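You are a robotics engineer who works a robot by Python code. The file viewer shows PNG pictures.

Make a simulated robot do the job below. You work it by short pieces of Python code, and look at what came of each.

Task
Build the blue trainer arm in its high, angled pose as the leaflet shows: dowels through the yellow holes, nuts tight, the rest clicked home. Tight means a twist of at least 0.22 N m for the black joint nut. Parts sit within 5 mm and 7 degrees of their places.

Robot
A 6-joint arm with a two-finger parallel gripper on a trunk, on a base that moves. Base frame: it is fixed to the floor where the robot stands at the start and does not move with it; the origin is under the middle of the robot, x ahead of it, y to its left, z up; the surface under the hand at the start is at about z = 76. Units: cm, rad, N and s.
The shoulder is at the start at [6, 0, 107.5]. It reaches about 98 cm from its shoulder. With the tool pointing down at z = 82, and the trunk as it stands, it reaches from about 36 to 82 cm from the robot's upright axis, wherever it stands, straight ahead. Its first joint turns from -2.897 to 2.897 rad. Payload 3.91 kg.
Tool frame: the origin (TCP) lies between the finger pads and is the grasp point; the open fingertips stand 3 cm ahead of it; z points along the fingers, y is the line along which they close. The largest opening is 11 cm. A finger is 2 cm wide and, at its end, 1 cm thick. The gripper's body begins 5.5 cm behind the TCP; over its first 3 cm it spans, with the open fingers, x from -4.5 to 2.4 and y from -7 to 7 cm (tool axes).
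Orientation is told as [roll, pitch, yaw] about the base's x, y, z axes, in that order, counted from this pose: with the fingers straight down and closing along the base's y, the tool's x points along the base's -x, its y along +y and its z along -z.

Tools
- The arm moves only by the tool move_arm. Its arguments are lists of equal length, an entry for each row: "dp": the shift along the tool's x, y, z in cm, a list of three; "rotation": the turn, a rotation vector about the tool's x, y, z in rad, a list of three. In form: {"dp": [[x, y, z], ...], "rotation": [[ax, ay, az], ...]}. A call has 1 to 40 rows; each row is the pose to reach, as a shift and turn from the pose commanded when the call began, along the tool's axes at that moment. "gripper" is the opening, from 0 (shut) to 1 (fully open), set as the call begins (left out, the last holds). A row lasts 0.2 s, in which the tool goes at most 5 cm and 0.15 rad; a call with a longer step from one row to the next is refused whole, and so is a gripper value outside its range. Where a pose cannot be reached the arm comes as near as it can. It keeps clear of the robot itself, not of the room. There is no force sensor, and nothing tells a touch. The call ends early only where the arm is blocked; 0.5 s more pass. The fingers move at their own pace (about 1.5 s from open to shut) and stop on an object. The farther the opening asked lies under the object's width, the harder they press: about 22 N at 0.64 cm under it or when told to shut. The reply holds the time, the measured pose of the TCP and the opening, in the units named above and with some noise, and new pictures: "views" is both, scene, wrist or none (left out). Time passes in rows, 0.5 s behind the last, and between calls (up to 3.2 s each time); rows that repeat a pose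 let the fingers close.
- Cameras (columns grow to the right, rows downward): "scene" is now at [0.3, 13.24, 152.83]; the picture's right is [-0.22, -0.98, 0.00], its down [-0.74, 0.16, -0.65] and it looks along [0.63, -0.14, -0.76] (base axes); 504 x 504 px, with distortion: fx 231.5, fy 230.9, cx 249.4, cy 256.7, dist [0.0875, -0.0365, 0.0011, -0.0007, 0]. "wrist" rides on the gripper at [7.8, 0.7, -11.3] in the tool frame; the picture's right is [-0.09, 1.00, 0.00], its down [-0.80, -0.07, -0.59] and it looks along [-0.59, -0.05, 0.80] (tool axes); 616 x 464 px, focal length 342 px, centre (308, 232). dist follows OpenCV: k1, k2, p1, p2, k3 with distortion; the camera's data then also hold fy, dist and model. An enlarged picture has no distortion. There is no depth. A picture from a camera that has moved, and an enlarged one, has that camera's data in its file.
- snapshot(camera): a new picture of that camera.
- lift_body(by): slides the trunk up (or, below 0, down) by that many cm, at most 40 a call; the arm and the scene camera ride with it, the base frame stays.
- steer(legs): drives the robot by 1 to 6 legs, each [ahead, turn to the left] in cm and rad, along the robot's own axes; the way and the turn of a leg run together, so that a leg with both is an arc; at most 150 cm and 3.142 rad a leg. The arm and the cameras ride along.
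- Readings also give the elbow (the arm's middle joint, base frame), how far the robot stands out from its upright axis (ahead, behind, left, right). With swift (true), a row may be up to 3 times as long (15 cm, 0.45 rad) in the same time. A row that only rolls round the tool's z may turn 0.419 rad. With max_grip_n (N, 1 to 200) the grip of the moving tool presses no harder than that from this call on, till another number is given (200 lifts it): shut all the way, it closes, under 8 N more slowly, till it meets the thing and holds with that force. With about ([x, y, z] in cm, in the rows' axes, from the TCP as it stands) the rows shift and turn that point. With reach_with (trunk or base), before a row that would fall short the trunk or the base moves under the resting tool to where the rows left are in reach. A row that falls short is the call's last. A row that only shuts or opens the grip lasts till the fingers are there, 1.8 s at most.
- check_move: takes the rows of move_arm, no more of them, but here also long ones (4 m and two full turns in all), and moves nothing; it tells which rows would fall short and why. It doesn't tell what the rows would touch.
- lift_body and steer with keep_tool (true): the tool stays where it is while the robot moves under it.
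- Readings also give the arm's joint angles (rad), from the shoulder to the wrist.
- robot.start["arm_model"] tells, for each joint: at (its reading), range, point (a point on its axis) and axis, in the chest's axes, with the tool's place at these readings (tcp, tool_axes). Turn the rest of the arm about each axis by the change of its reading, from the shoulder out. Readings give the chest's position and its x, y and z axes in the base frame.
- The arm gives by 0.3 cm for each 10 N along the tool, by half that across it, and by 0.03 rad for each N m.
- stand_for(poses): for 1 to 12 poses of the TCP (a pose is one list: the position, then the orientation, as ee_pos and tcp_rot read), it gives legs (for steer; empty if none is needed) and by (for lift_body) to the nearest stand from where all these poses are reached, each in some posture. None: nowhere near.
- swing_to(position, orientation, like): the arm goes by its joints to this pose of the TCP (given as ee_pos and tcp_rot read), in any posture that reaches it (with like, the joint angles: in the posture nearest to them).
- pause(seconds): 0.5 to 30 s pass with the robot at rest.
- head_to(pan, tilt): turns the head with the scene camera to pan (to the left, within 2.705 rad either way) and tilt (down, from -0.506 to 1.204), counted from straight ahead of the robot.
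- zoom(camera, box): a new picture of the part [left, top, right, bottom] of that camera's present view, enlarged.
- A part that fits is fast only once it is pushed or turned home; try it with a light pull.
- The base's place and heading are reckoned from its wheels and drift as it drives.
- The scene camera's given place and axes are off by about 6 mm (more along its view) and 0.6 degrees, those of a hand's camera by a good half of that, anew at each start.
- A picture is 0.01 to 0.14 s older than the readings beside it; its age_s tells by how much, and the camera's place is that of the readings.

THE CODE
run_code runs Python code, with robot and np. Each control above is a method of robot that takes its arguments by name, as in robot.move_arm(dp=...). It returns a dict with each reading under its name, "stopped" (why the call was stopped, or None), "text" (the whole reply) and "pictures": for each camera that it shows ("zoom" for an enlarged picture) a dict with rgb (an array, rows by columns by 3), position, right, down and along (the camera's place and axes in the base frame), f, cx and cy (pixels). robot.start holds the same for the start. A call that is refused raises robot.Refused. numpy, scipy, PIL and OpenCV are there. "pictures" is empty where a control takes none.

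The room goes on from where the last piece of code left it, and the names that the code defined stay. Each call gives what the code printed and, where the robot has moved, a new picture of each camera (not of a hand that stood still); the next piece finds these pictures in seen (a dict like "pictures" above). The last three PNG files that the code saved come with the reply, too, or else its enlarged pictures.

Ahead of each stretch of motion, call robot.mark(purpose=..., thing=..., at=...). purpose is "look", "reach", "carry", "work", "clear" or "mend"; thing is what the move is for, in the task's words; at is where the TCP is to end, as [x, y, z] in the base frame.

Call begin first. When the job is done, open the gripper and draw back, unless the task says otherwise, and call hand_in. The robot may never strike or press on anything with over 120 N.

Request:
begin()

```text
The code runs in /workdir/runs/start0.
t: 0.0
ee_pos: [42.69, -4.06, 109.24]
tcp_rot: [-0.001, -0.001, 0.0]
finger_gap: 10.99
joint angles: [0.108, 0.01, 0.0, 2.155, 0.0, 0.976, -0.108]
elbow: [10.36, -0.35, 147.71]
trunk travel left (down, up): [-50.0, 11.0]
robot x, y, heading: [-0.04, 0.34, 0.004]
stands out: [47.6, 26.0, 26.3, 26.3]
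chest position: [0.09, 0.04, 107.54]
chest axes: [[1.0, 0.0, -0.0001], [0.0, 1.0, 0.0], [0.0001, 0.0, 1.0]]
head pan, tilt: [-0.218, 0.862]
at 0 s; pictures: scene, wrist
```

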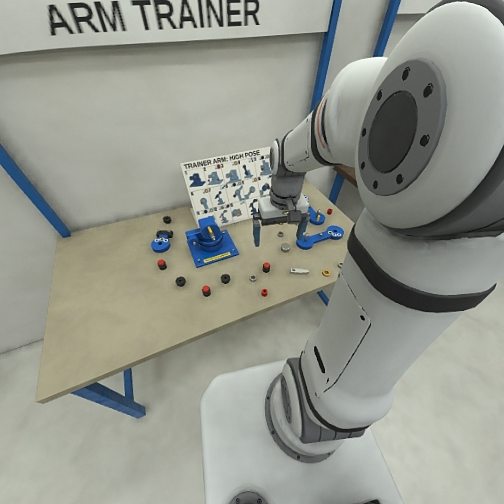

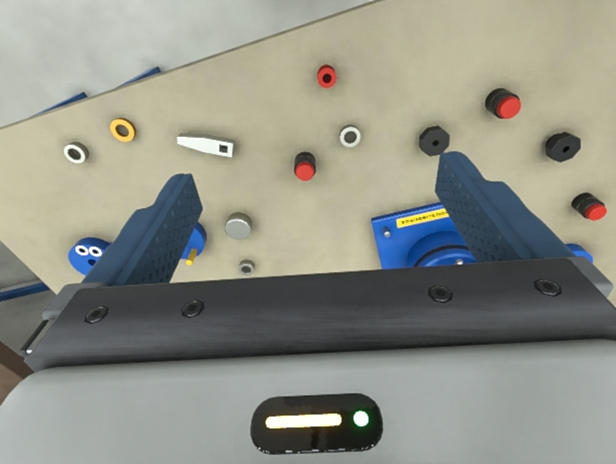

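```python
print(robot.start.keys())
print(robot.start['arm_model'])
print(robot.start['text'])
from PIL import Image
r=robot.zoom(camera='scene',box=[175,140,285,250])
print(r.keys())
p=r['pictures']['zoom']
print({k:(v if k!='rgb' else v.shape) for k,v in p.items()})
Image.fromarray(p['rgb']).save('z1.png')
r=robot.zoom(camera='scene',box=[140,200,250,310])
Image.fromarray(r['pictures']['zoom']['rgb']).save('z2.png')
r=robot.zoom(camera='scene',box=[245,195,355,305])
Image.fromarray(r['pictures']['zoom']['rgb']).save('z3.png')
```

```text
dict_keys(['stopped', 'text', 't', 'ee_pos', 'tcp_rot', 'finger_gap', 'joint angles', 'elbow', 'trunk travel left (down, up)', 'robot x, y, heading', 'stands out', 'chest position', 'chest axes', 'head pan, tilt', 'pictures', 'arm_model'])
{'at': [0.10786, 0.01082, 0.0, 2.15548, 0.0, 0.97529, -0.10786], 'range': [[-2.86234, 2.86234], [-1.46608, 2.05949], [0.0, 0.0], [0.03491, 2.56563], [-2.86234, 2.86234], [-2.00713, 2.00713], [-3.00197, 3.00197]], 'point': [[5.99, 0.0, -15.98], [5.99, 0.0, 0.02], [6.12, -0.02, 12.02], [10.18, -0.46, 39.97], [22.03, -1.74, 36.46], [42.74, -3.98, 22.35], [42.74, -3.98, 15.35]], 'axis': [[0.0001, 0.0, -1.0], [0.1076, 0.9942, 0.0], [0.0, 0.0, 0.0], [0.1076, 0.9942, 0.0], [0.8231, -0.0891, -0.5608], [0.1076, 0.9942, 0.0], [0.0, 0.0, -1.0]], 'slides': [False, False, False, False, False, False, False], 'tcp': [42.74, -3.98, 1.85], 'tool_axes': [[-1.0, -0.0001, 0.0], [-0.0001, 1.0, 0.0], [0.0, 0.0, -1.0]]}
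t: 0.0
ee_pos: [42.69, -4.06, 109.24]
tcp_rot: [-0.001, -0.001, 0.0]
finger_gap: 10.99
joint angles: [0.108, 0.01, 0.0, 2.155, 0.0, 0.976, -0.108]
elbow: [10.36, -0.35, 147.71]
trunk travel left (down, up): [-50.0, 11.0]
robot x, y, heading: [-0.04, 0.34, 0.004]
stands out: [47.6, 26.0, 26.3, 26.3]
chest position: [0.09, 0.04, 107.54]
chest axes: [[1.0, 0.0, -0.0001], [0.0, 1.0, 0.0], [0.0001, 0.0, 1.0]]
head pan, tilt: [-0.218, 0.862]
dict_keys(['stopped', 'text', '4.61 times; it has an f, cx and cy of its own', 'pictures'])
{'position': array([  0.3 ,  13.24, 152.83]), 'right': array([-0.2171, -0.9762,  0.    ]), 'down': array([-0.7417,  0.1649, -0.6501]), 'along': array([ 0.6346, -0.1412, -0.7598]), 'f': 1067.8, 'cx': 340.1, 'cy': 532.4, 'age_s': 0.026, 'rgb': (504, 504, 3)}
at 0 s; pictures: z1.png, z2.png, z3.png
```

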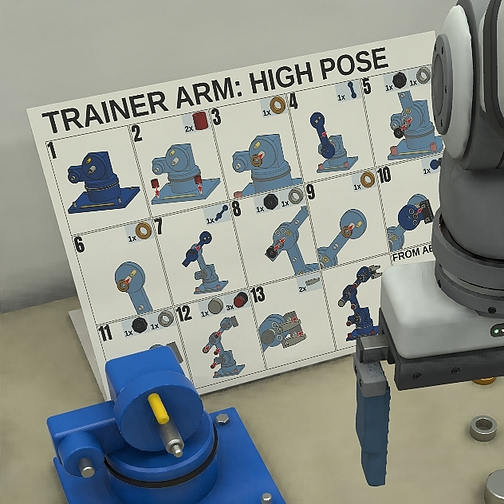

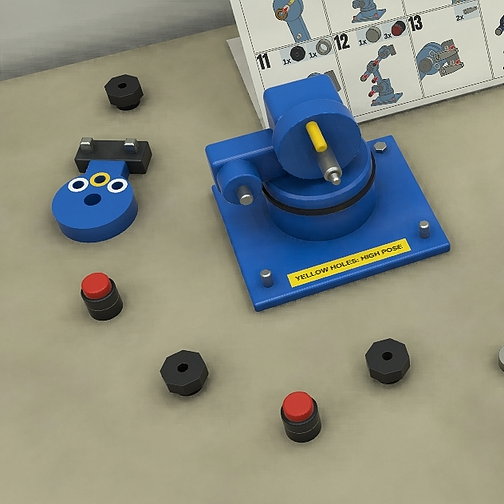

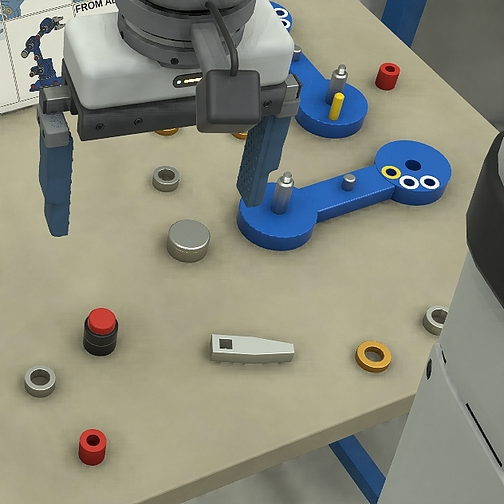

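```python
def zm(cam,box,name=None,up=1):
    r=robot.zoom(camera=cam,box=[float(b) for b in box]); p=r['pictures']['zoom']
    if name:
        im=Image.fromarray(p['rgb'])
        if up!=1: im=im.resize((int(im.width*up),int(im.height*up)),Image.LANCZOS)
        im.save(name)
    return p
zm('scene',[180,160,230,210],'z1.png',2)
zm('scene',[222,150,272,200],'z2.png',2)
zm('scene',[190,185,240,235],'z3.png',2)
```

```text
at 0 s; pictures: z1.png, z2.png, z3.png
```

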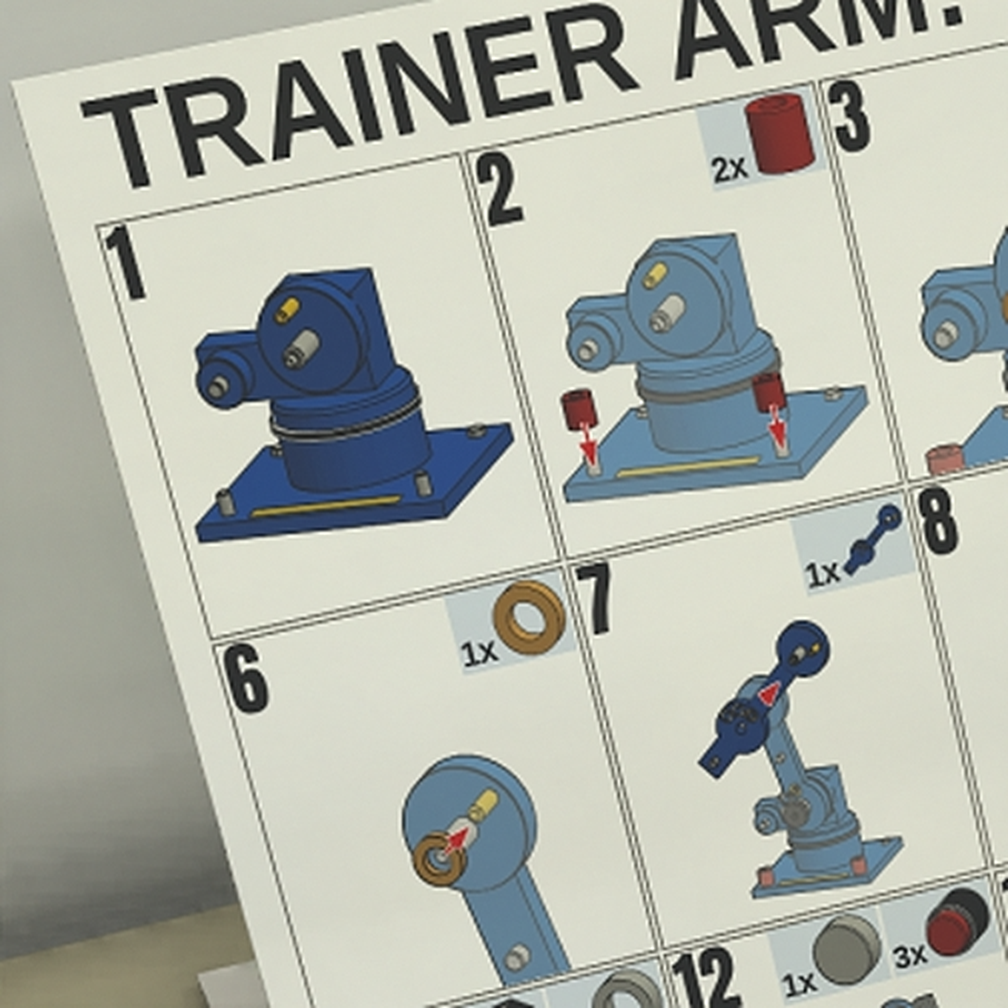

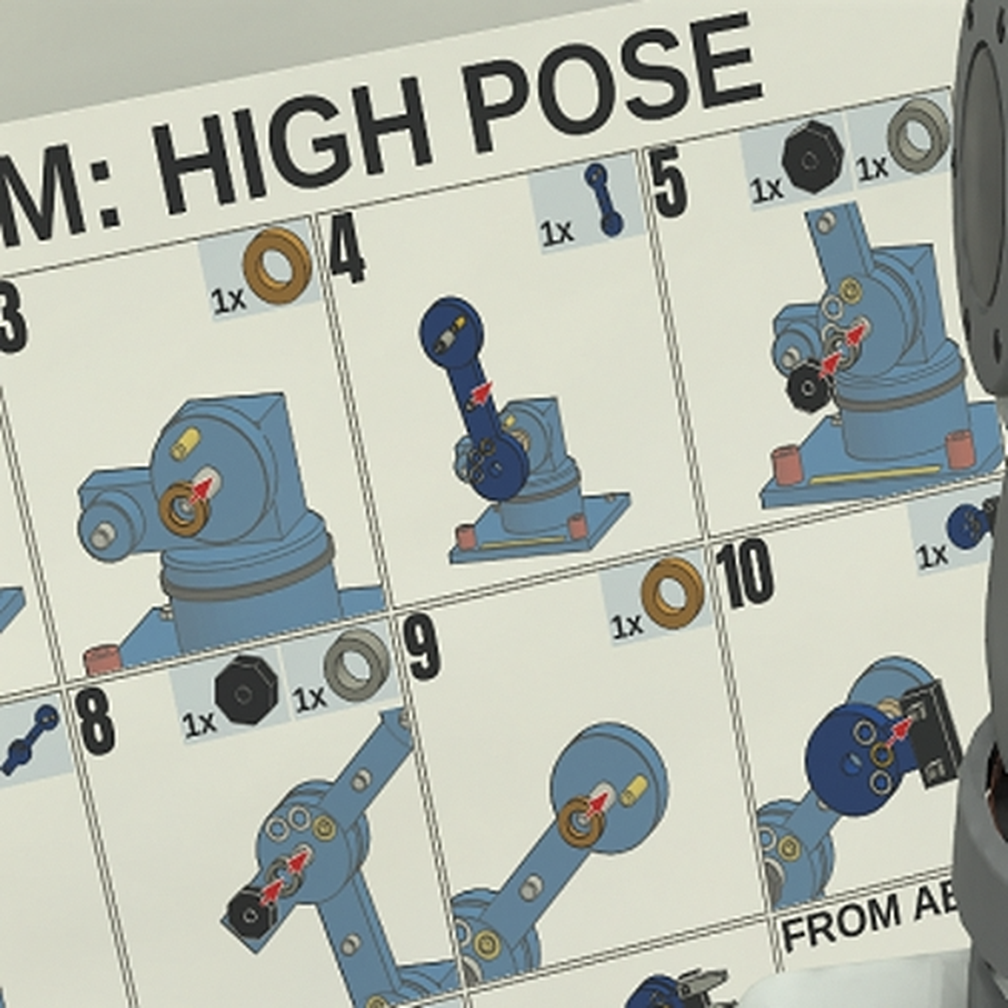

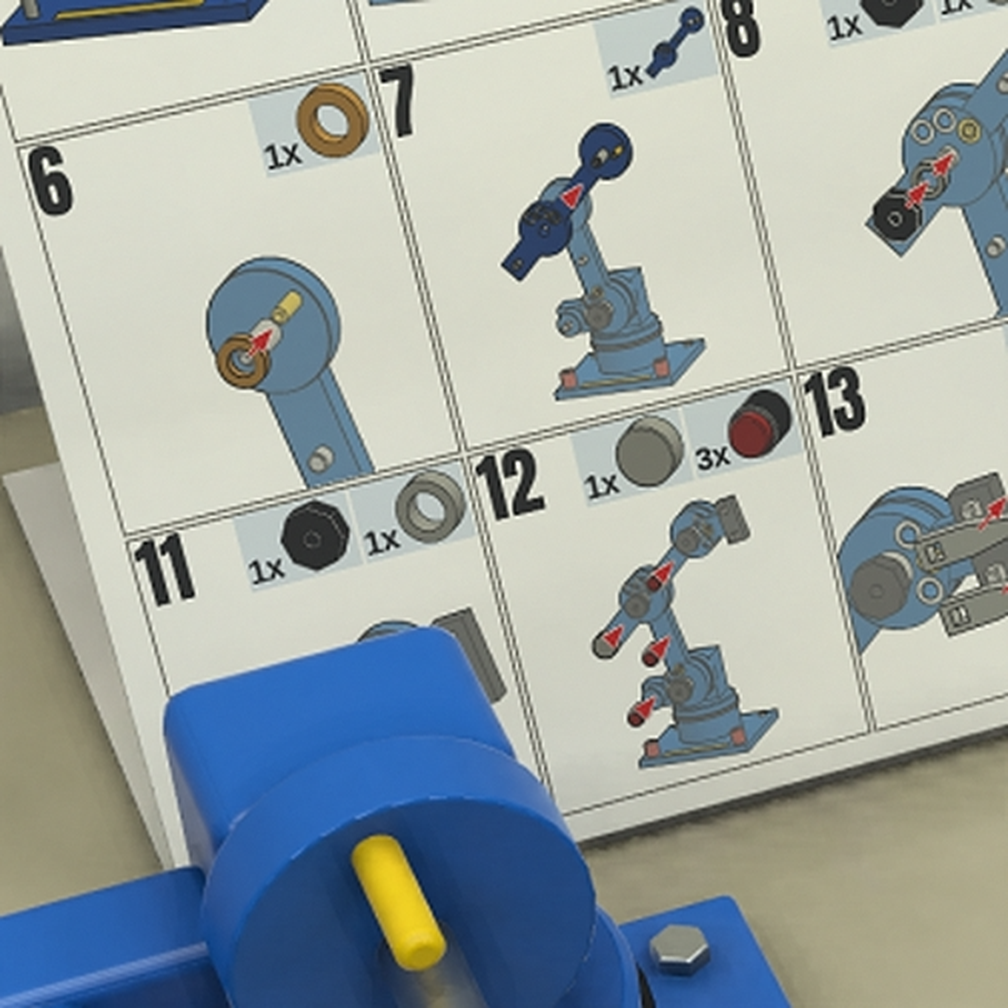

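```python
zm('scene',[222,185,272,235],'z1.png',2)
zm('scene',[185,215,240,270],'z2.png',2)
zm('scene',[140,210,190,260],'z3.png',2)
```

```text
at 0 s; pictures: z1.png, z2.png, z3.png
```

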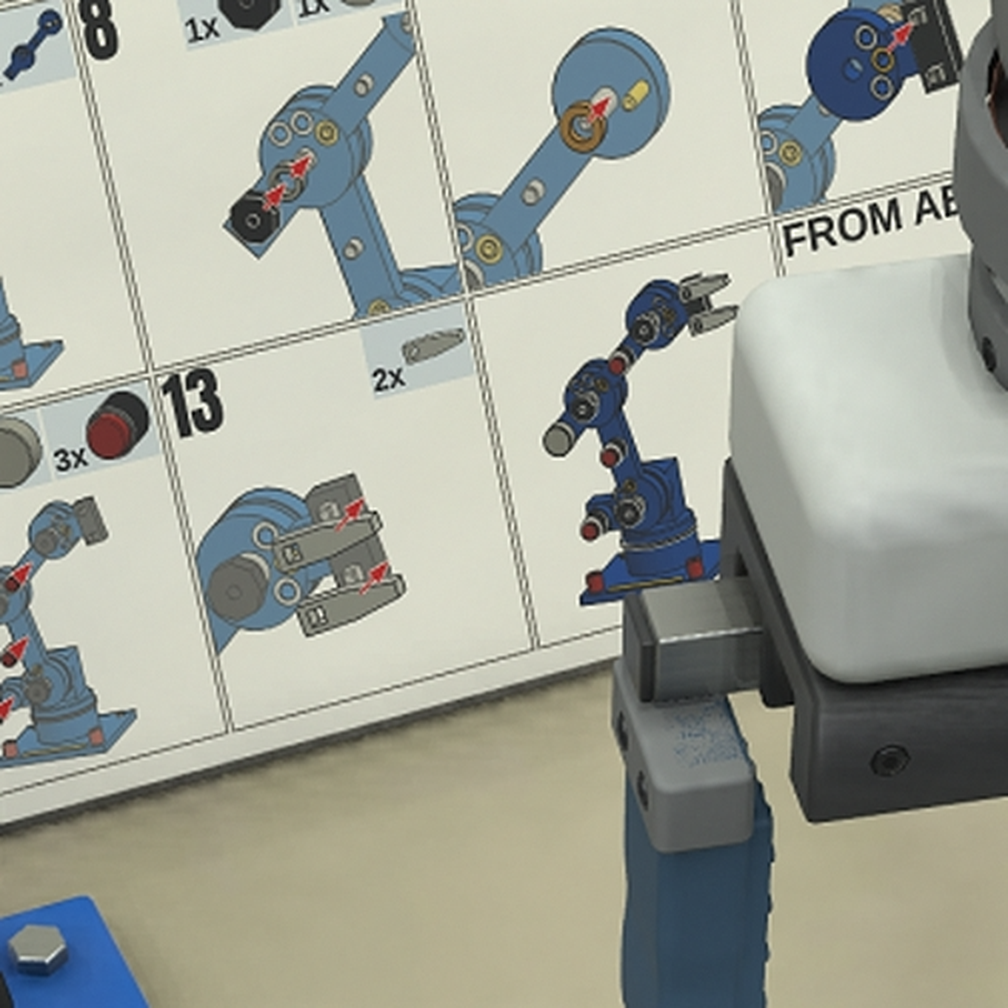

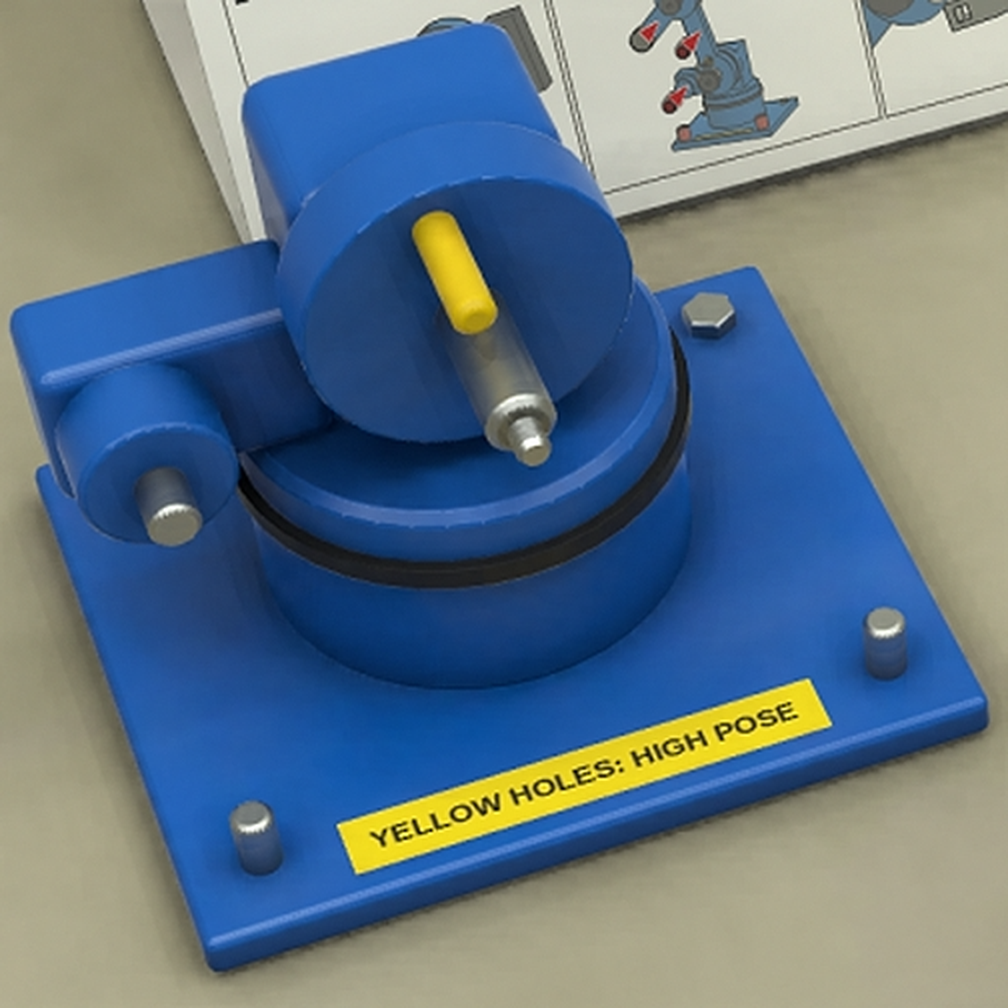

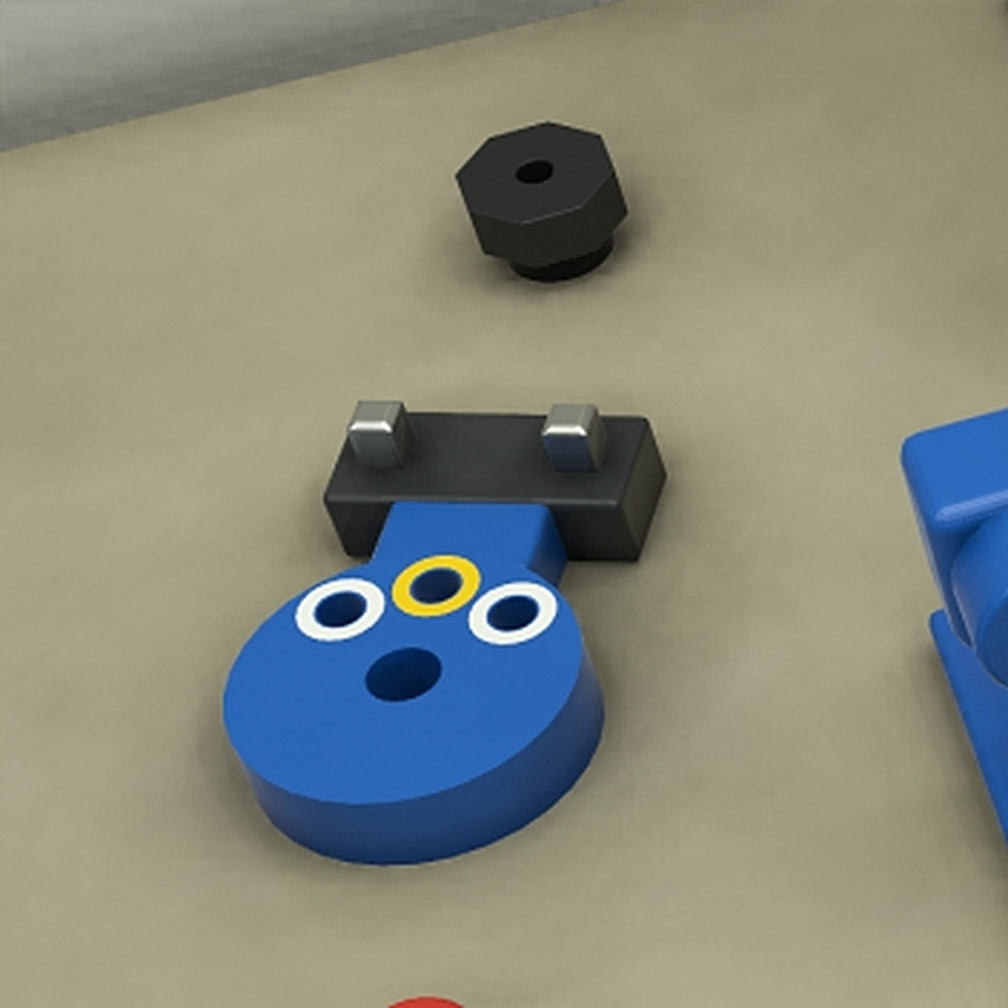

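```python
zm('scene',[290,195,350,255],'z1.png',2)
zm('scene',[240,240,300,300],'z2.png',2)
zm('wrist',[0,0,308,308],'z3.png',2)
for c in ['scene','wrist']:
    print({k:(v if k!='rgb' else v.shape) for k,v in robot.start['pictures'][c].items()})
```

```text
{'position': array([  0.3 ,  13.24, 152.83]), 'right': array([-0.2171, -0.9762,  0.    ]), 'down': array([-0.7417,  0.1649, -0.6501]), 'along': array([ 0.6346, -0.1412, -0.7598]), 'f': 231.5, 'cx': 249.4, 'cy': 256.7, 'fy': 230.9, 'dist': array([ 0.0875, -0.0365,  0.0011, -0.0007,  0.    ]), 'model': 'radial', 'age_s': 0.026, 'rgb': (504, 504, 3)}
{'position': array([ 34.82,  -3.19, 120.65]), 'right': array([ 0.0879,  0.9961, -0.0012]), 'down': array([ 0.8022, -0.0701,  0.5929]), 'along': array([ 0.5905, -0.0531, -0.8053]), 'f': 342.2, 'cx': 308.0, 'cy': 232.0, 'age_s': 0.018, 'rgb': (464, 616, 3)}
at 0 s; pictures: z1.png, z2.png, z3.png
```

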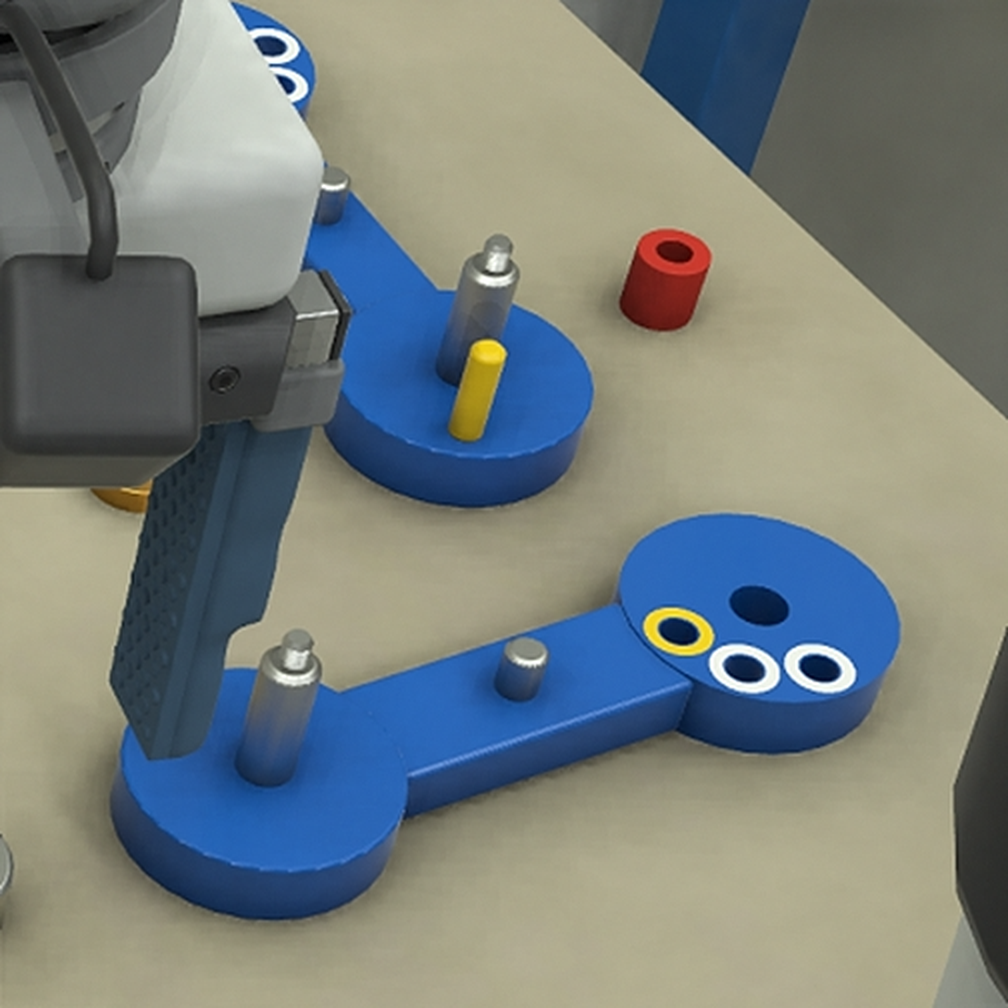

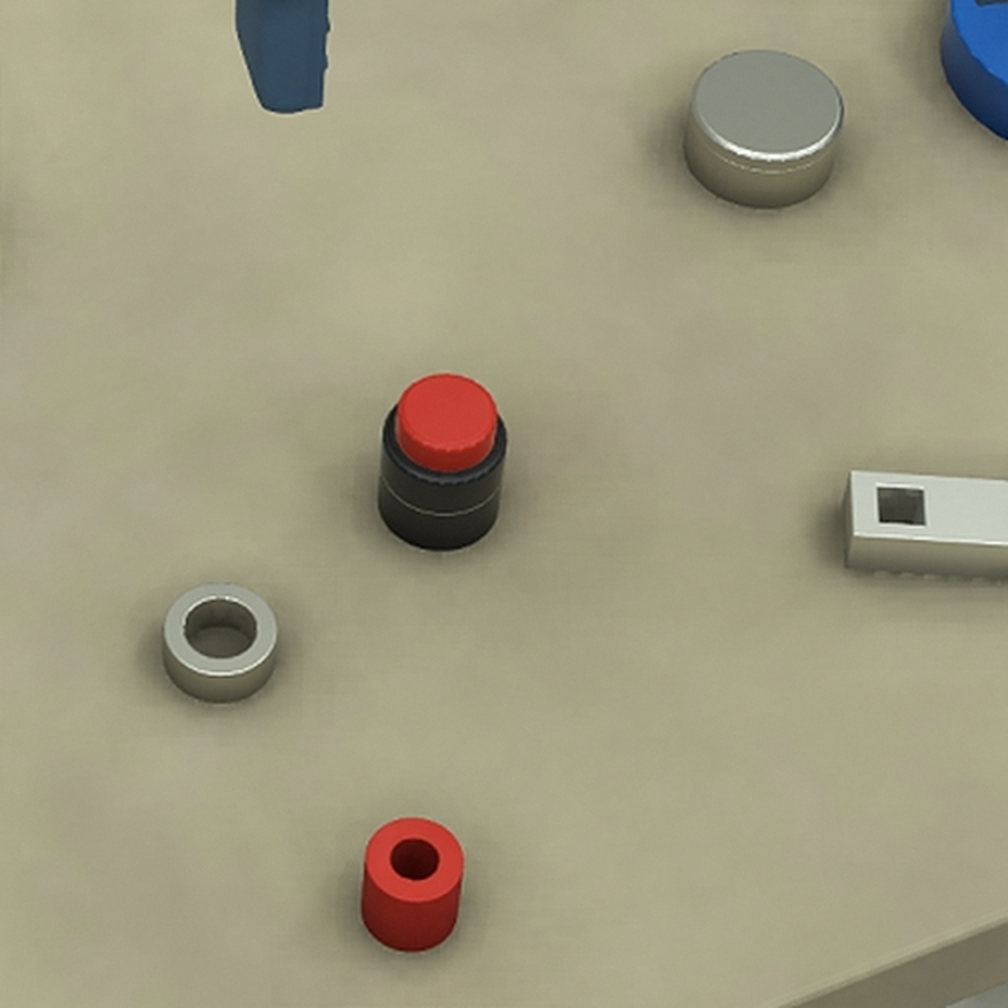

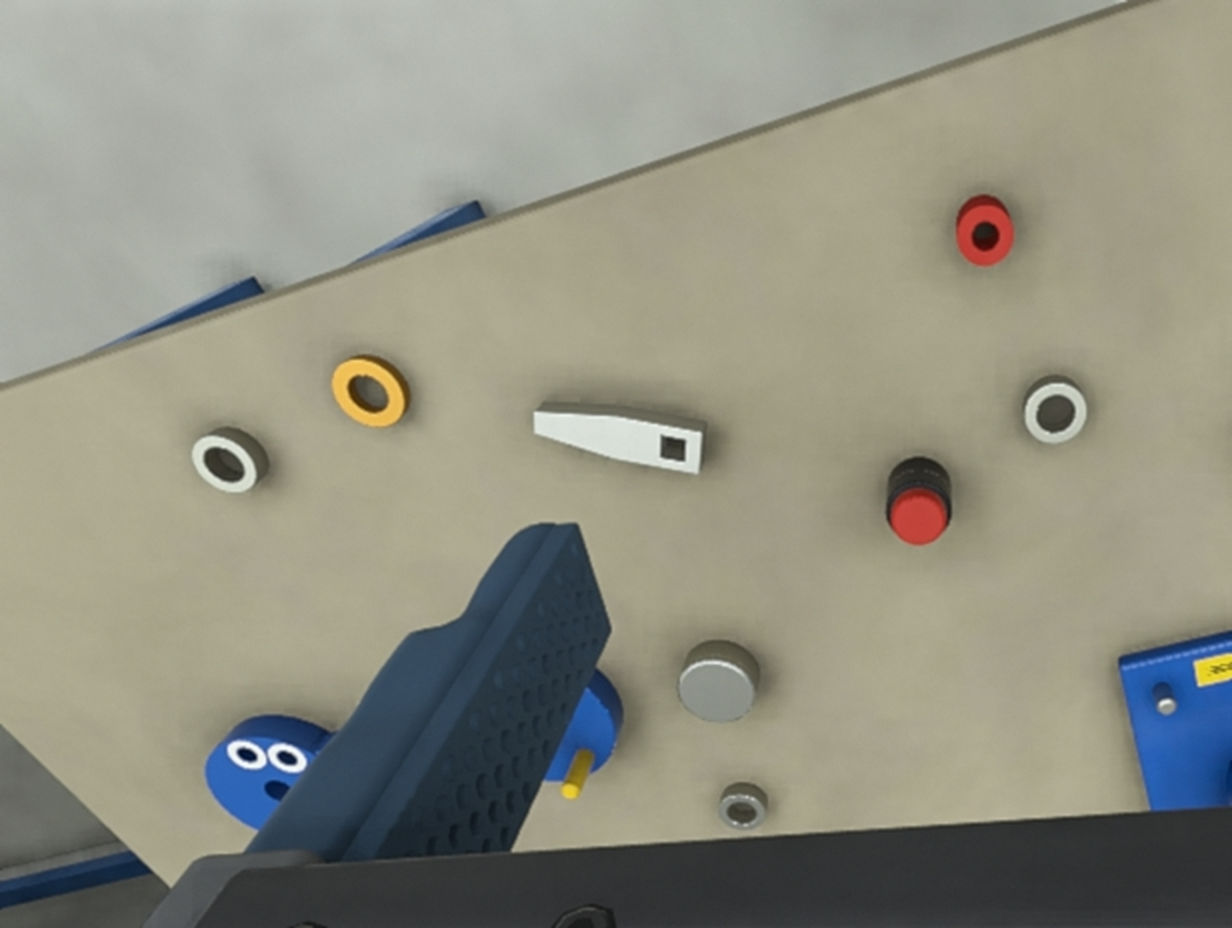

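```python
import time
for i in range(4):
    r=robot.snapshot(camera='wrist')
    p=r['pictures']['wrist']
    print(list(r.keys()),r['text'][:200],p['position'],p['right'],p['along'])
for i in range(3):
    p=zm('wrist',[280,40,383,118]); print({k:(v if k!='rgb' else v.shape) for k,v in p.items()})
for i in range(2):
    p=zm('scene',[200,220,284,304]); print({k:(v if k!='rgb' else v.shape) for k,v in p.items()})
p=zm('scene',[200,220,242,262]); print({k:(v if k!='rgb' else v.shape) for k,v in p.items()})
print([a for a in dir(robot) if not a.startswith('_')])
r=robot.check_move(dp=[[0,0,1]],rotation=[[0,0,0]]); print(r)
```

```text
['stopped', 'text', 'taken', 'pictures'] taken [ 34.82  -3.19 120.65] [ 0.0879  0.9961 -0.0012] [ 0.5905 -0.0531 -0.8053]
['stopped', 'text', 'taken', 'pictures'] taken [ 34.82  -3.19 120.65] [ 0.0879  0.9961 -0.0012] [ 0.5905 -0.0531 -0.8053]
['stopped', 'text', 'taken', 'pictures'] taken [ 34.82  -3.19 120.65] [ 0.0879  0.9961 -0.0012] [ 0.5905 -0.0531 -0.8053]
['stopped', 'text', 'taken', 'pictures'] taken [ 34.82  -3.19 120.65] [ 0.0879  0.9961 -0.0012] [ 0.5905 -0.0531 -0.8053]
{'position': array([ 34.82,  -3.19, 120.65]), 'right': array([ 0.0879,  0.9961, -0.0012]), 'down': array([ 0.8022, -0.0701,  0.5929]), 'along': array([ 0.5905, -0.0531, -0.8053]), 'f': 2035.4, 'cx': 168.2, 'cy': 1142.2, 'age_s': 0.018, 'rgb': (464, 616, 3)}
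{'position': array([ 34.82,  -3.19, 120.65]), 'right': array([ 0.0879,  0.9961, -0.0012]), 'down': array([ 0.8022, -0.0701,  0.5929]), 'along': array([ 0.5905, -0.0531, -0.8053]), 'f': 2035.4, 'cx': 168.2, 'cy': 1142.2, 'age_s': 0.018, 'rgb': (464, 616, 3)}
{'position': array([ 34.82,  -3.19, 120.65]), 'right': array([ 0.0879,  0.9961, -0.0012]), 'down': array([ 0.8022, -0.0701,  0.5929]), 'along': array([ 0.5905, -0.0531, -0.8053]), 'f': 2035.4, 'cx': 168.2, 'cy': 1142.2, 'age_s': 0.018, 'rgb': (464, 616, 3)}
{'position': array([  0.3 ,  13.24, 152.83]), 'right': array([-0.2171, -0.9762,  0.    ]), 'down': array([-0.7417,  0.1649, -0.6501]), 'along': array([ 0.6346, -0.1412, -0.7598]), 'f': 1390.4, 'cx': 295.9, 'cy': 220.3, 'age_s': 0.026, 'rgb': (504, 504, 3)}
{'position': array([  0.3 ,  13.24, 152.83]), 'right': array([-0.2171, -0.9762,  0.    ]), 'down': array([-0.7417,  0.1649, -0.6501]), 'along': array([ 0.6346, -0.1412, -0.7598]), 'f': 1390.4, 'cx': 295.9, 'cy': 220.3, 'age_s': 0.026, 'rgb': (504, 504, 3)}
{'position': array([  0.3 ,  13.24, 152.83]), 'right': array([-0.2171, -0.9762,  0.    ]), 'down': array([-0.7417,  0.1649, -0.6501]), 'along': array([ 0.6346, -0.1412, -0.7598]), 'f': 2775.1, 'cx': 590.7, 'cy': 439.9, 'age_s': 0.026, 'rgb': (504, 504, 3)}
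['Refused', 'start']
{'stopped': None, 'text': 'every row is in reach', 'every row is in reach': '', 'pictures': {}}
at 0 s; pictures: scene, wrist, 021_zoom.png, 022_zoom.png, 023_zoom.png
```

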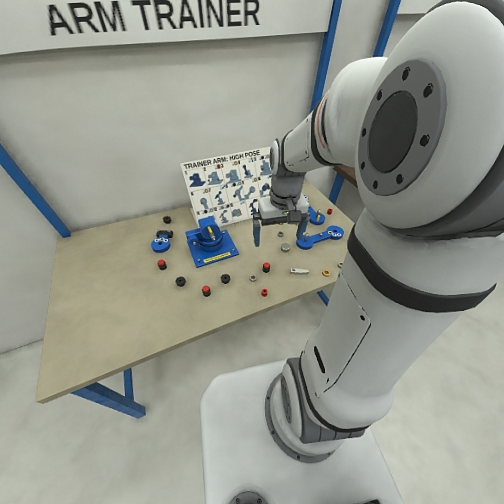

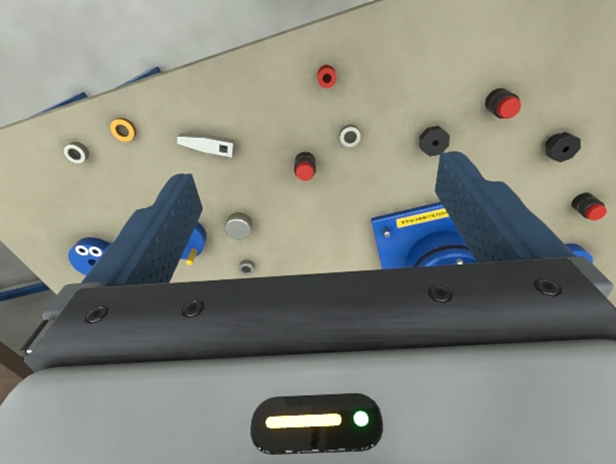

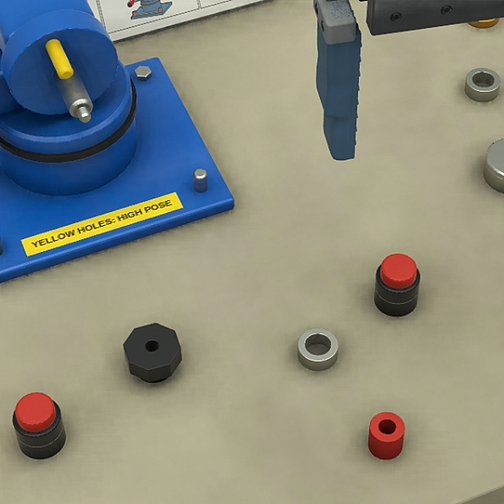

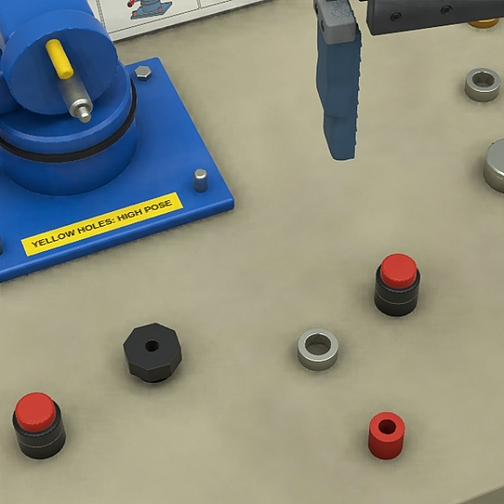

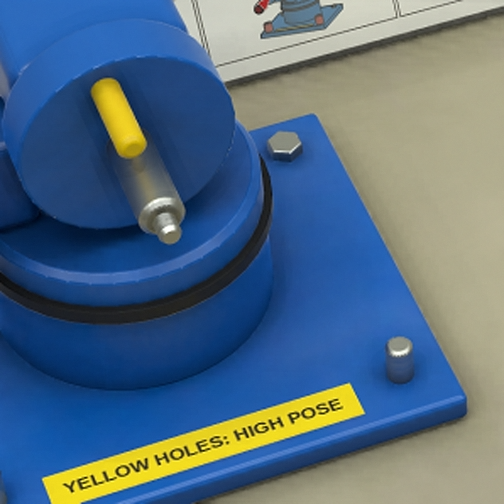

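```python
lib=r'''
import numpy as np, cv2, time, pickle, os
from PIL import Image, ImageDraw
from scipy.spatial.transform import Rotation as Rot
from scipy.optimize import least_squares
from scipy import ndimage as ndi
np.set_printoptions(precision=3,suppress=True,linewidth=160)
A=lambda *a: np.array(a[0] if len(a)==1 else a,float)
unit=lambda v: np.asarray(v,float)/np.linalg.norm(v)
R0=np.diag([-1.,1,-1])
def rpy2R(r): return Rot.from_euler('xyz',r).as_matrix()@R0
def R2rpy(R): return Rot.from_matrix(R@R0.T).as_euler('xyz')
def rv(v): return Rot.from_rotvec(v).as_matrix()
def lg(R): return Rot.from_matrix(R).as_rotvec()
def camR(p):
    M=np.array([p['right'],p['down'],p['along']]).T
    U,S,V=np.linalg.svd(M); return U@V
def ray(p,u,v):
    x=(u-p['cx'])/p['f']; y=(v-p['cy'])/p.get('fy',p['f'])
    if 'dist' in p:
        q=cv2.undistortPoints(np.array([[[x,y]]],float),np.eye(3),np.array(p['dist']))[0,0]; x,y=q
    return unit(camR(p)@A(x,y,1))
def proj(p,X):
    X=np.asarray(X,float); c=(X-p['position'])@camR(p)
    x=c[...,0]/c[...,2]; y=c[...,1]/c[...,2]
    if 'dist' in p:
        k1,k2,p1,p2,k3=p['dist']; r2=x*x+y*y; g=1+k1*r2+k2*r2*r2+k3*r2**3
        x,y=x*g+2*p1*x*y+p2*(r2+2*x*x), y*g+p1*(r2+2*y*y)+2*p2*x*y
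    return np.stack([x*p['f']+p['cx'],y*p.get('fy',p['f'])+p['cy']],-1)
def onplane(p,u,v,P0,n):
    d=ray(p,u,v); o=np.array(p['position']); return o+d*np.dot(A(P0)-o,n)/np.dot(d,n)
def onz(p,u,v,z): return onplane(p,u,v,[0,0,z],A(0,0,1))
def tri(obs):
    M=np.zeros((3,3)); b=np.zeros(3); L=[]
    for p,u,v in obs:
        d=ray(p,u,v); Q=np.eye(3)-np.outer(d,d); M+=Q; b+=Q@p['position']; L.append((Q,p['position']))
    X=np.linalg.solve(M,b); return X,[round(float(np.linalg.norm(Q@(X-o))),3) for Q,o in L]
def mosaic(cam,box,s=6):
    """undistorted picture of box (px of the plain view) at s times"""
    W,H=(616,464) if cam=='wrist' else (504,504)
    tw,th=W/s,H/s; l,t,r_,b=box
    l=max(l,0);t=max(t,0);r_=min(r_,W);b=min(b,H)
    nx=max(1,int(np.ceil((r_-l-tw)/(tw*0.9)-1e-6))+1); ny=max(1,int(np.ceil((b-t-th)/(th*0.9)-1e-6))+1)
    xs=np.linspace(l,r_-tw,nx) if nx>1 else [np.clip((l+r_-tw)/2,0,W-tw)]
    ys=np.linspace(t,b-th,ny) if ny>1 else [np.clip((t+b-th)/2,0,H-th)]
    T=[robot.zoom(camera=cam,box=[float(x),float(y),float(x+tw),float(y+th)])['pictures']['zoom'] for y in ys for x in xs]
    if len(T)==1:
        q=dict(T[0]); q['cam']=cam; return q
    f=T[0]['f']
    x0=min(-q['cx']/q['f'] for q in T); x1=max((W-q['cx'])/q['f'] for q in T)
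    y0=min(-q['cy']/q['f'] for q in T); y1=max((H-q['cy'])/q['f'] for q in T)
    w=int((x1-x0)*f); h=int((y1-y0)*f); cx=-x0*f; cy=-y0*f
    acc=np.zeros((h,w,3),np.float32); wt=np.zeros((h,w),np.float32)
    ww=np.minimum(np.minimum(np.arange(W)+1,W-np.arange(W))[None,:],np.minimum(np.arange(H)+1,H-np.arange(H))[:,None]).astype(np.float32)
    for q in T:
        k=f/q['f']; M=np.array([[k,0,k*(0.5-q['cx'])+cx-0.5],[0,k,k*(0.5-q['cy'])+cy-0.5]])
        a=cv2.warpAffine(ww,M,(w,h)); acc+=cv2.warpAffine(q['rgb'].astype(np.float32),M,(w,h),borderMode=cv2.BORDER_REPLICATE)*a[...,None]; wt+=a
    q=dict(T[0]); q.update(rgb=np.clip(acc/np.maximum(wt,1e-6)[...,None],0,255).astype(np.uint8),f=f,cx=cx,cy=cy,cam=cam); return q
def crop(p,box,k=1.0):
    l,t,r_,b=[int(round(x)) for x in box]; im=Image.fromarray(p['rgb']).crop((l,t,r_,b))
    if k!=1: im=im.resize((int(round(im.width*k)),int(round(im.height*k))),Image.LANCZOS)
    q=dict(p); q.update(rgb=np.array(im),f=p['f']*k,cx=(p['cx']-l)*k,cy=(p['cy']-t)*k)
    if 'fy' in q: q['fy']=p['fy']*k
    return q
def show(p,name,pts=(),curves=(),k=1.0,gain=1.0):
    im=Image.fromarray(p['rgb'] if gain==1 else (255*(p['rgb']/255.)**(1/gain)).astype(np.uint8))
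    if k!=1: im=im.resize((int(im.width*k),int(im.height*k)),Image.LANCZOS)
    d=ImageDraw.Draw(im)
    for X in pts:
        u,v=(proj(p,X) if len(X)==3 else A(X))*k; d.line([u-5,v,u+5,v],fill=(0,255,0)); d.line([u,v-5,u,v+5],fill=(0,255,0))
    for C in curves:
        C=np.asarray(C); uv=(proj(p,C) if C.shape[1]==3 else C)*k
        for u,v in uv: d.ellipse([u-1,v-1,u,v],fill=(255,0,255))
    if name: im.save(name)
    return im
def basis(n):
    n=unit(n); a=unit(np.cross(n,[0,0,1.]) if abs(n[2])<0.9 else np.cross(n,[0,1.,0])); return a,np.cross(n,a)
def circ(c,n,r,N=60):
    a,b=basis(n); t=np.arange(N)*2*np.pi/N
    return A(c)+r*(np.cos(t)[:,None]*a+np.sin(t)[:,None]*b)
'''
open('lib1.py','w').write(lib); exec(lib)
t0=time.time()
S0=mosaic('scene',[140,195,360,305]); print(time.time()-t0,S0['rgb'].shape)
W0=mosaic('wrist',[40,40,616,290],s=3); print(time.time()-t0,W0['rgb'].shape)
show(S0,'z1.png'); show(W0,'z2.png')
```

```text
4.459537982940674 (660, 1310, 3)
9.629568099975586 (749, 1727, 3)
at 0 s; pictures: z1.png, z2.png
```

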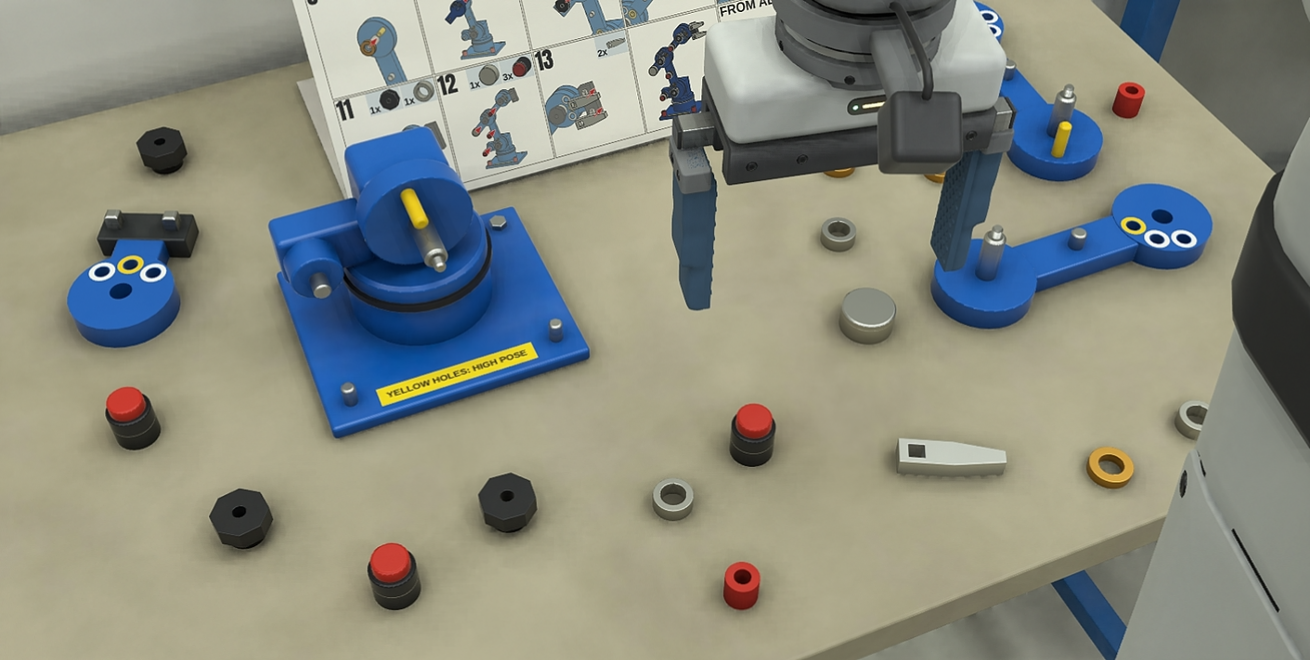

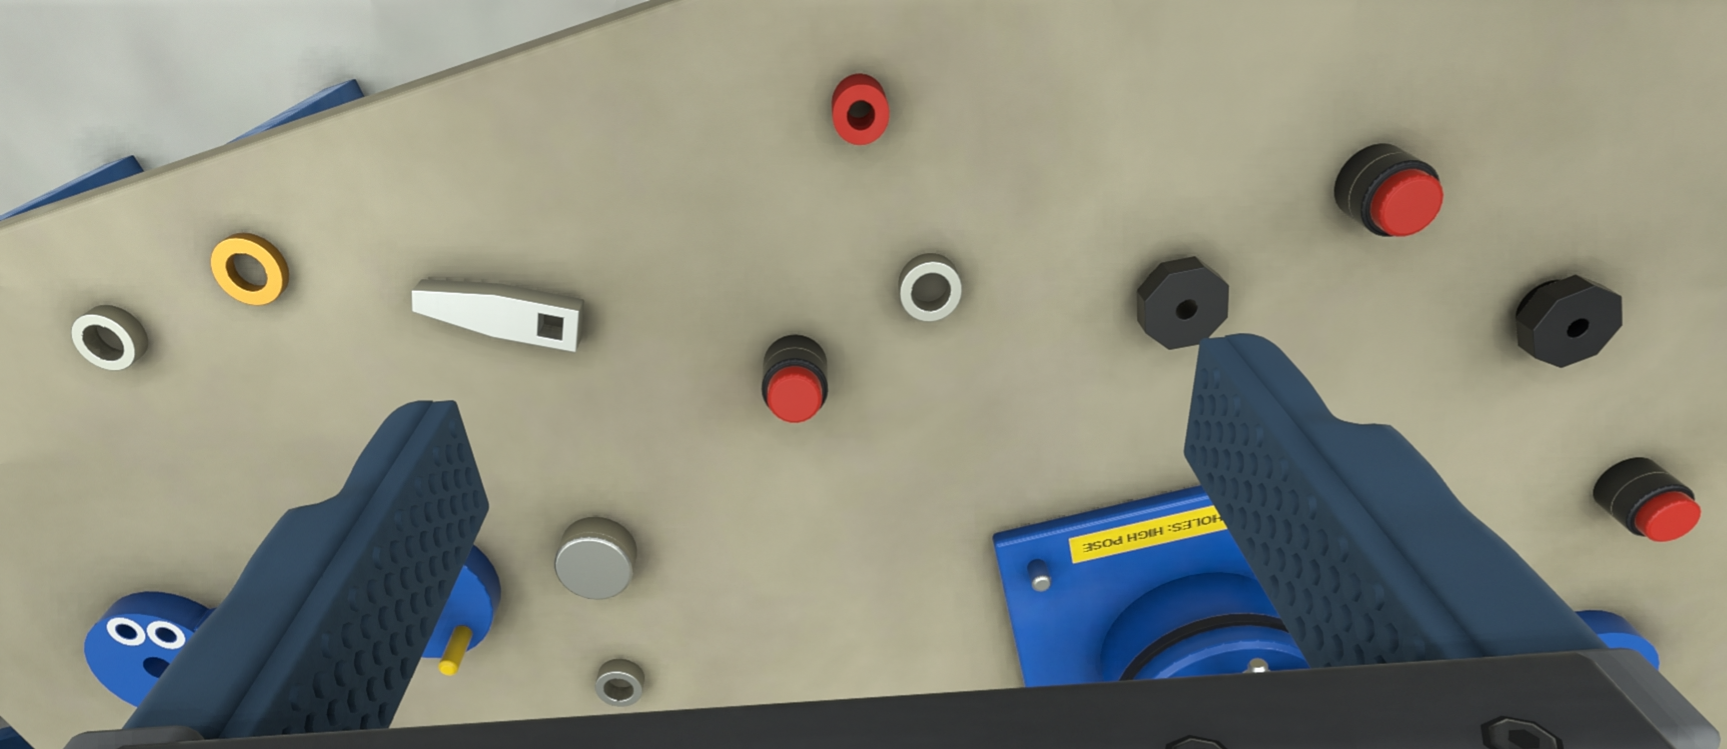

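```python
pairs={'red1':((742,577),(861,115)),'spA':((673,494),(930,291)),'motA':((754,417),(794,395)),'nutA':((507,496),(1186,309)),
'motB':((391,559),(1407,204)),'nutB':((239,512),(1577,326)),'motC':((125,401),(1668,517)),'cw':((868,308),(595,567)),
'spB':((838,229),(619,686)),'wA':((1111,465),(247,271)),'jawhole':((917,451),(550,326)),'pegR':((556,323),(1041,582)),
'axtip':((439,266),(1259,666)),'L1hole':((1162,216),(157,667)),'L1w1':((1184,239),(126,631)),'L1w2':((1157,239),(165,634))}
P={}
for k,(a,b) in pairs.items():
    X,e=tri([(S0,*a),(W0,*b)]); P[k]=X; print(k,X,e)
for k,uv in {'plFL':(335,430),'plFR':(589,348),'plBR':(513,208),'pegL base':(350,401),'pegR base':(555,337)}.items(): print(k,onz(S0,*uv,77))
for k,uv in {'edge1':(810,655),'edge2':(1163,517),'edgeR':(1270,170),'edgeR2':(1092,0),'back':(0,135),'back2':(305,63),'leafL':(345,197),'leafR':(670,138)}.items(): print(k,onz(S0,*uv,76))
for k,uv,z in [('nutC',(160,142),78.5),('hand',(120,291),77.8),('handY',(130,265),77.8),('hp1',(112,215),78.8),('hp2',(170,217),78.8),('red2',(1130,89),78.3),('L1ax',(988,275),77.8),('L2ax',(1057,130),77.8),('wB',(840,170),76.5),('wC',(940,174),76.5)]: print(k,onz(S0,*uv,z))
```

```text
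red1 [43.652 -1.984 80.181] [0.084, 0.084]
spA [50.785  0.565 79.79 ] [0.022, 0.022]
motA [53.355 -5.29  83.   ] [0.022, 0.022]
nutA [52.269 10.946 80.544] [0.139, 0.139]
motB [48.567 18.488 81.276] [0.217, 0.217]
nutB [54.855 27.585 80.043] [0.321, 0.321]
motC [64.624 34.505 80.978] [0.5, 0.5]
cw [ 60.872 -15.2    83.156] [0.234, 0.234]
spB [ 64.187 -13.858  87.698] [0.003, 0.003]
wA [ 48.365 -28.904  77.235] [0.31, 0.31]
jawhole [ 50.92  -15.69   79.539] [0.273, 0.273]
pegR [64.933  5.478 81.798] [0.245, 0.245]
axtip [64.204 12.777 89.506] [0.343, 0.343]
L1hole [ 71.076 -44.229  76.064] [0.268, 0.268]
L1w1 [ 68.342 -44.78   76.008] [0.256, 0.256]
L1w2 [ 68.609 -42.533  76.207] [0.275, 0.275]
plFL [63.07  21.666 77.   ]
plFR [66.687  3.107 77.   ]
plBR [82.6    6.205 77.   ]
pegL base [65.45  20.447 77.   ]
pegR base [68.281  5.332 77.   ]
edge1 [39.739 -5.577 76.   ]
edge2 [ 44.519 -31.497  76.   ]
edgeR [ 74.64  -55.747  76.   ]
edgeR2 [100.159 -51.381  76.   ]
back [102.094  47.197  76.   ]
back2 [106.497  21.353  76.   ]
leafL [87.94 19.23 76.  ]
leafR [89.377 -8.195 76.   ]
nutC [95.029 33.269 78.5  ]
hand [79.138 36.252 77.8  ]
handY [81.78  35.581 77.8  ]
hp1 [86.591 36.752 78.8  ]
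hp2 [85.388 32.375 78.8  ]
red2 [ 84.45  -47.212  78.3  ]
L1ax [ 66.671 -27.49   77.8  ]
L2ax [ 81.301 -39.333  77.8  ]
wB [ 81.83  -20.788  76.5  ]
wC [ 79.579 -28.642  76.5  ]
at 0 s; pictures: none, as the robot has not moved
```

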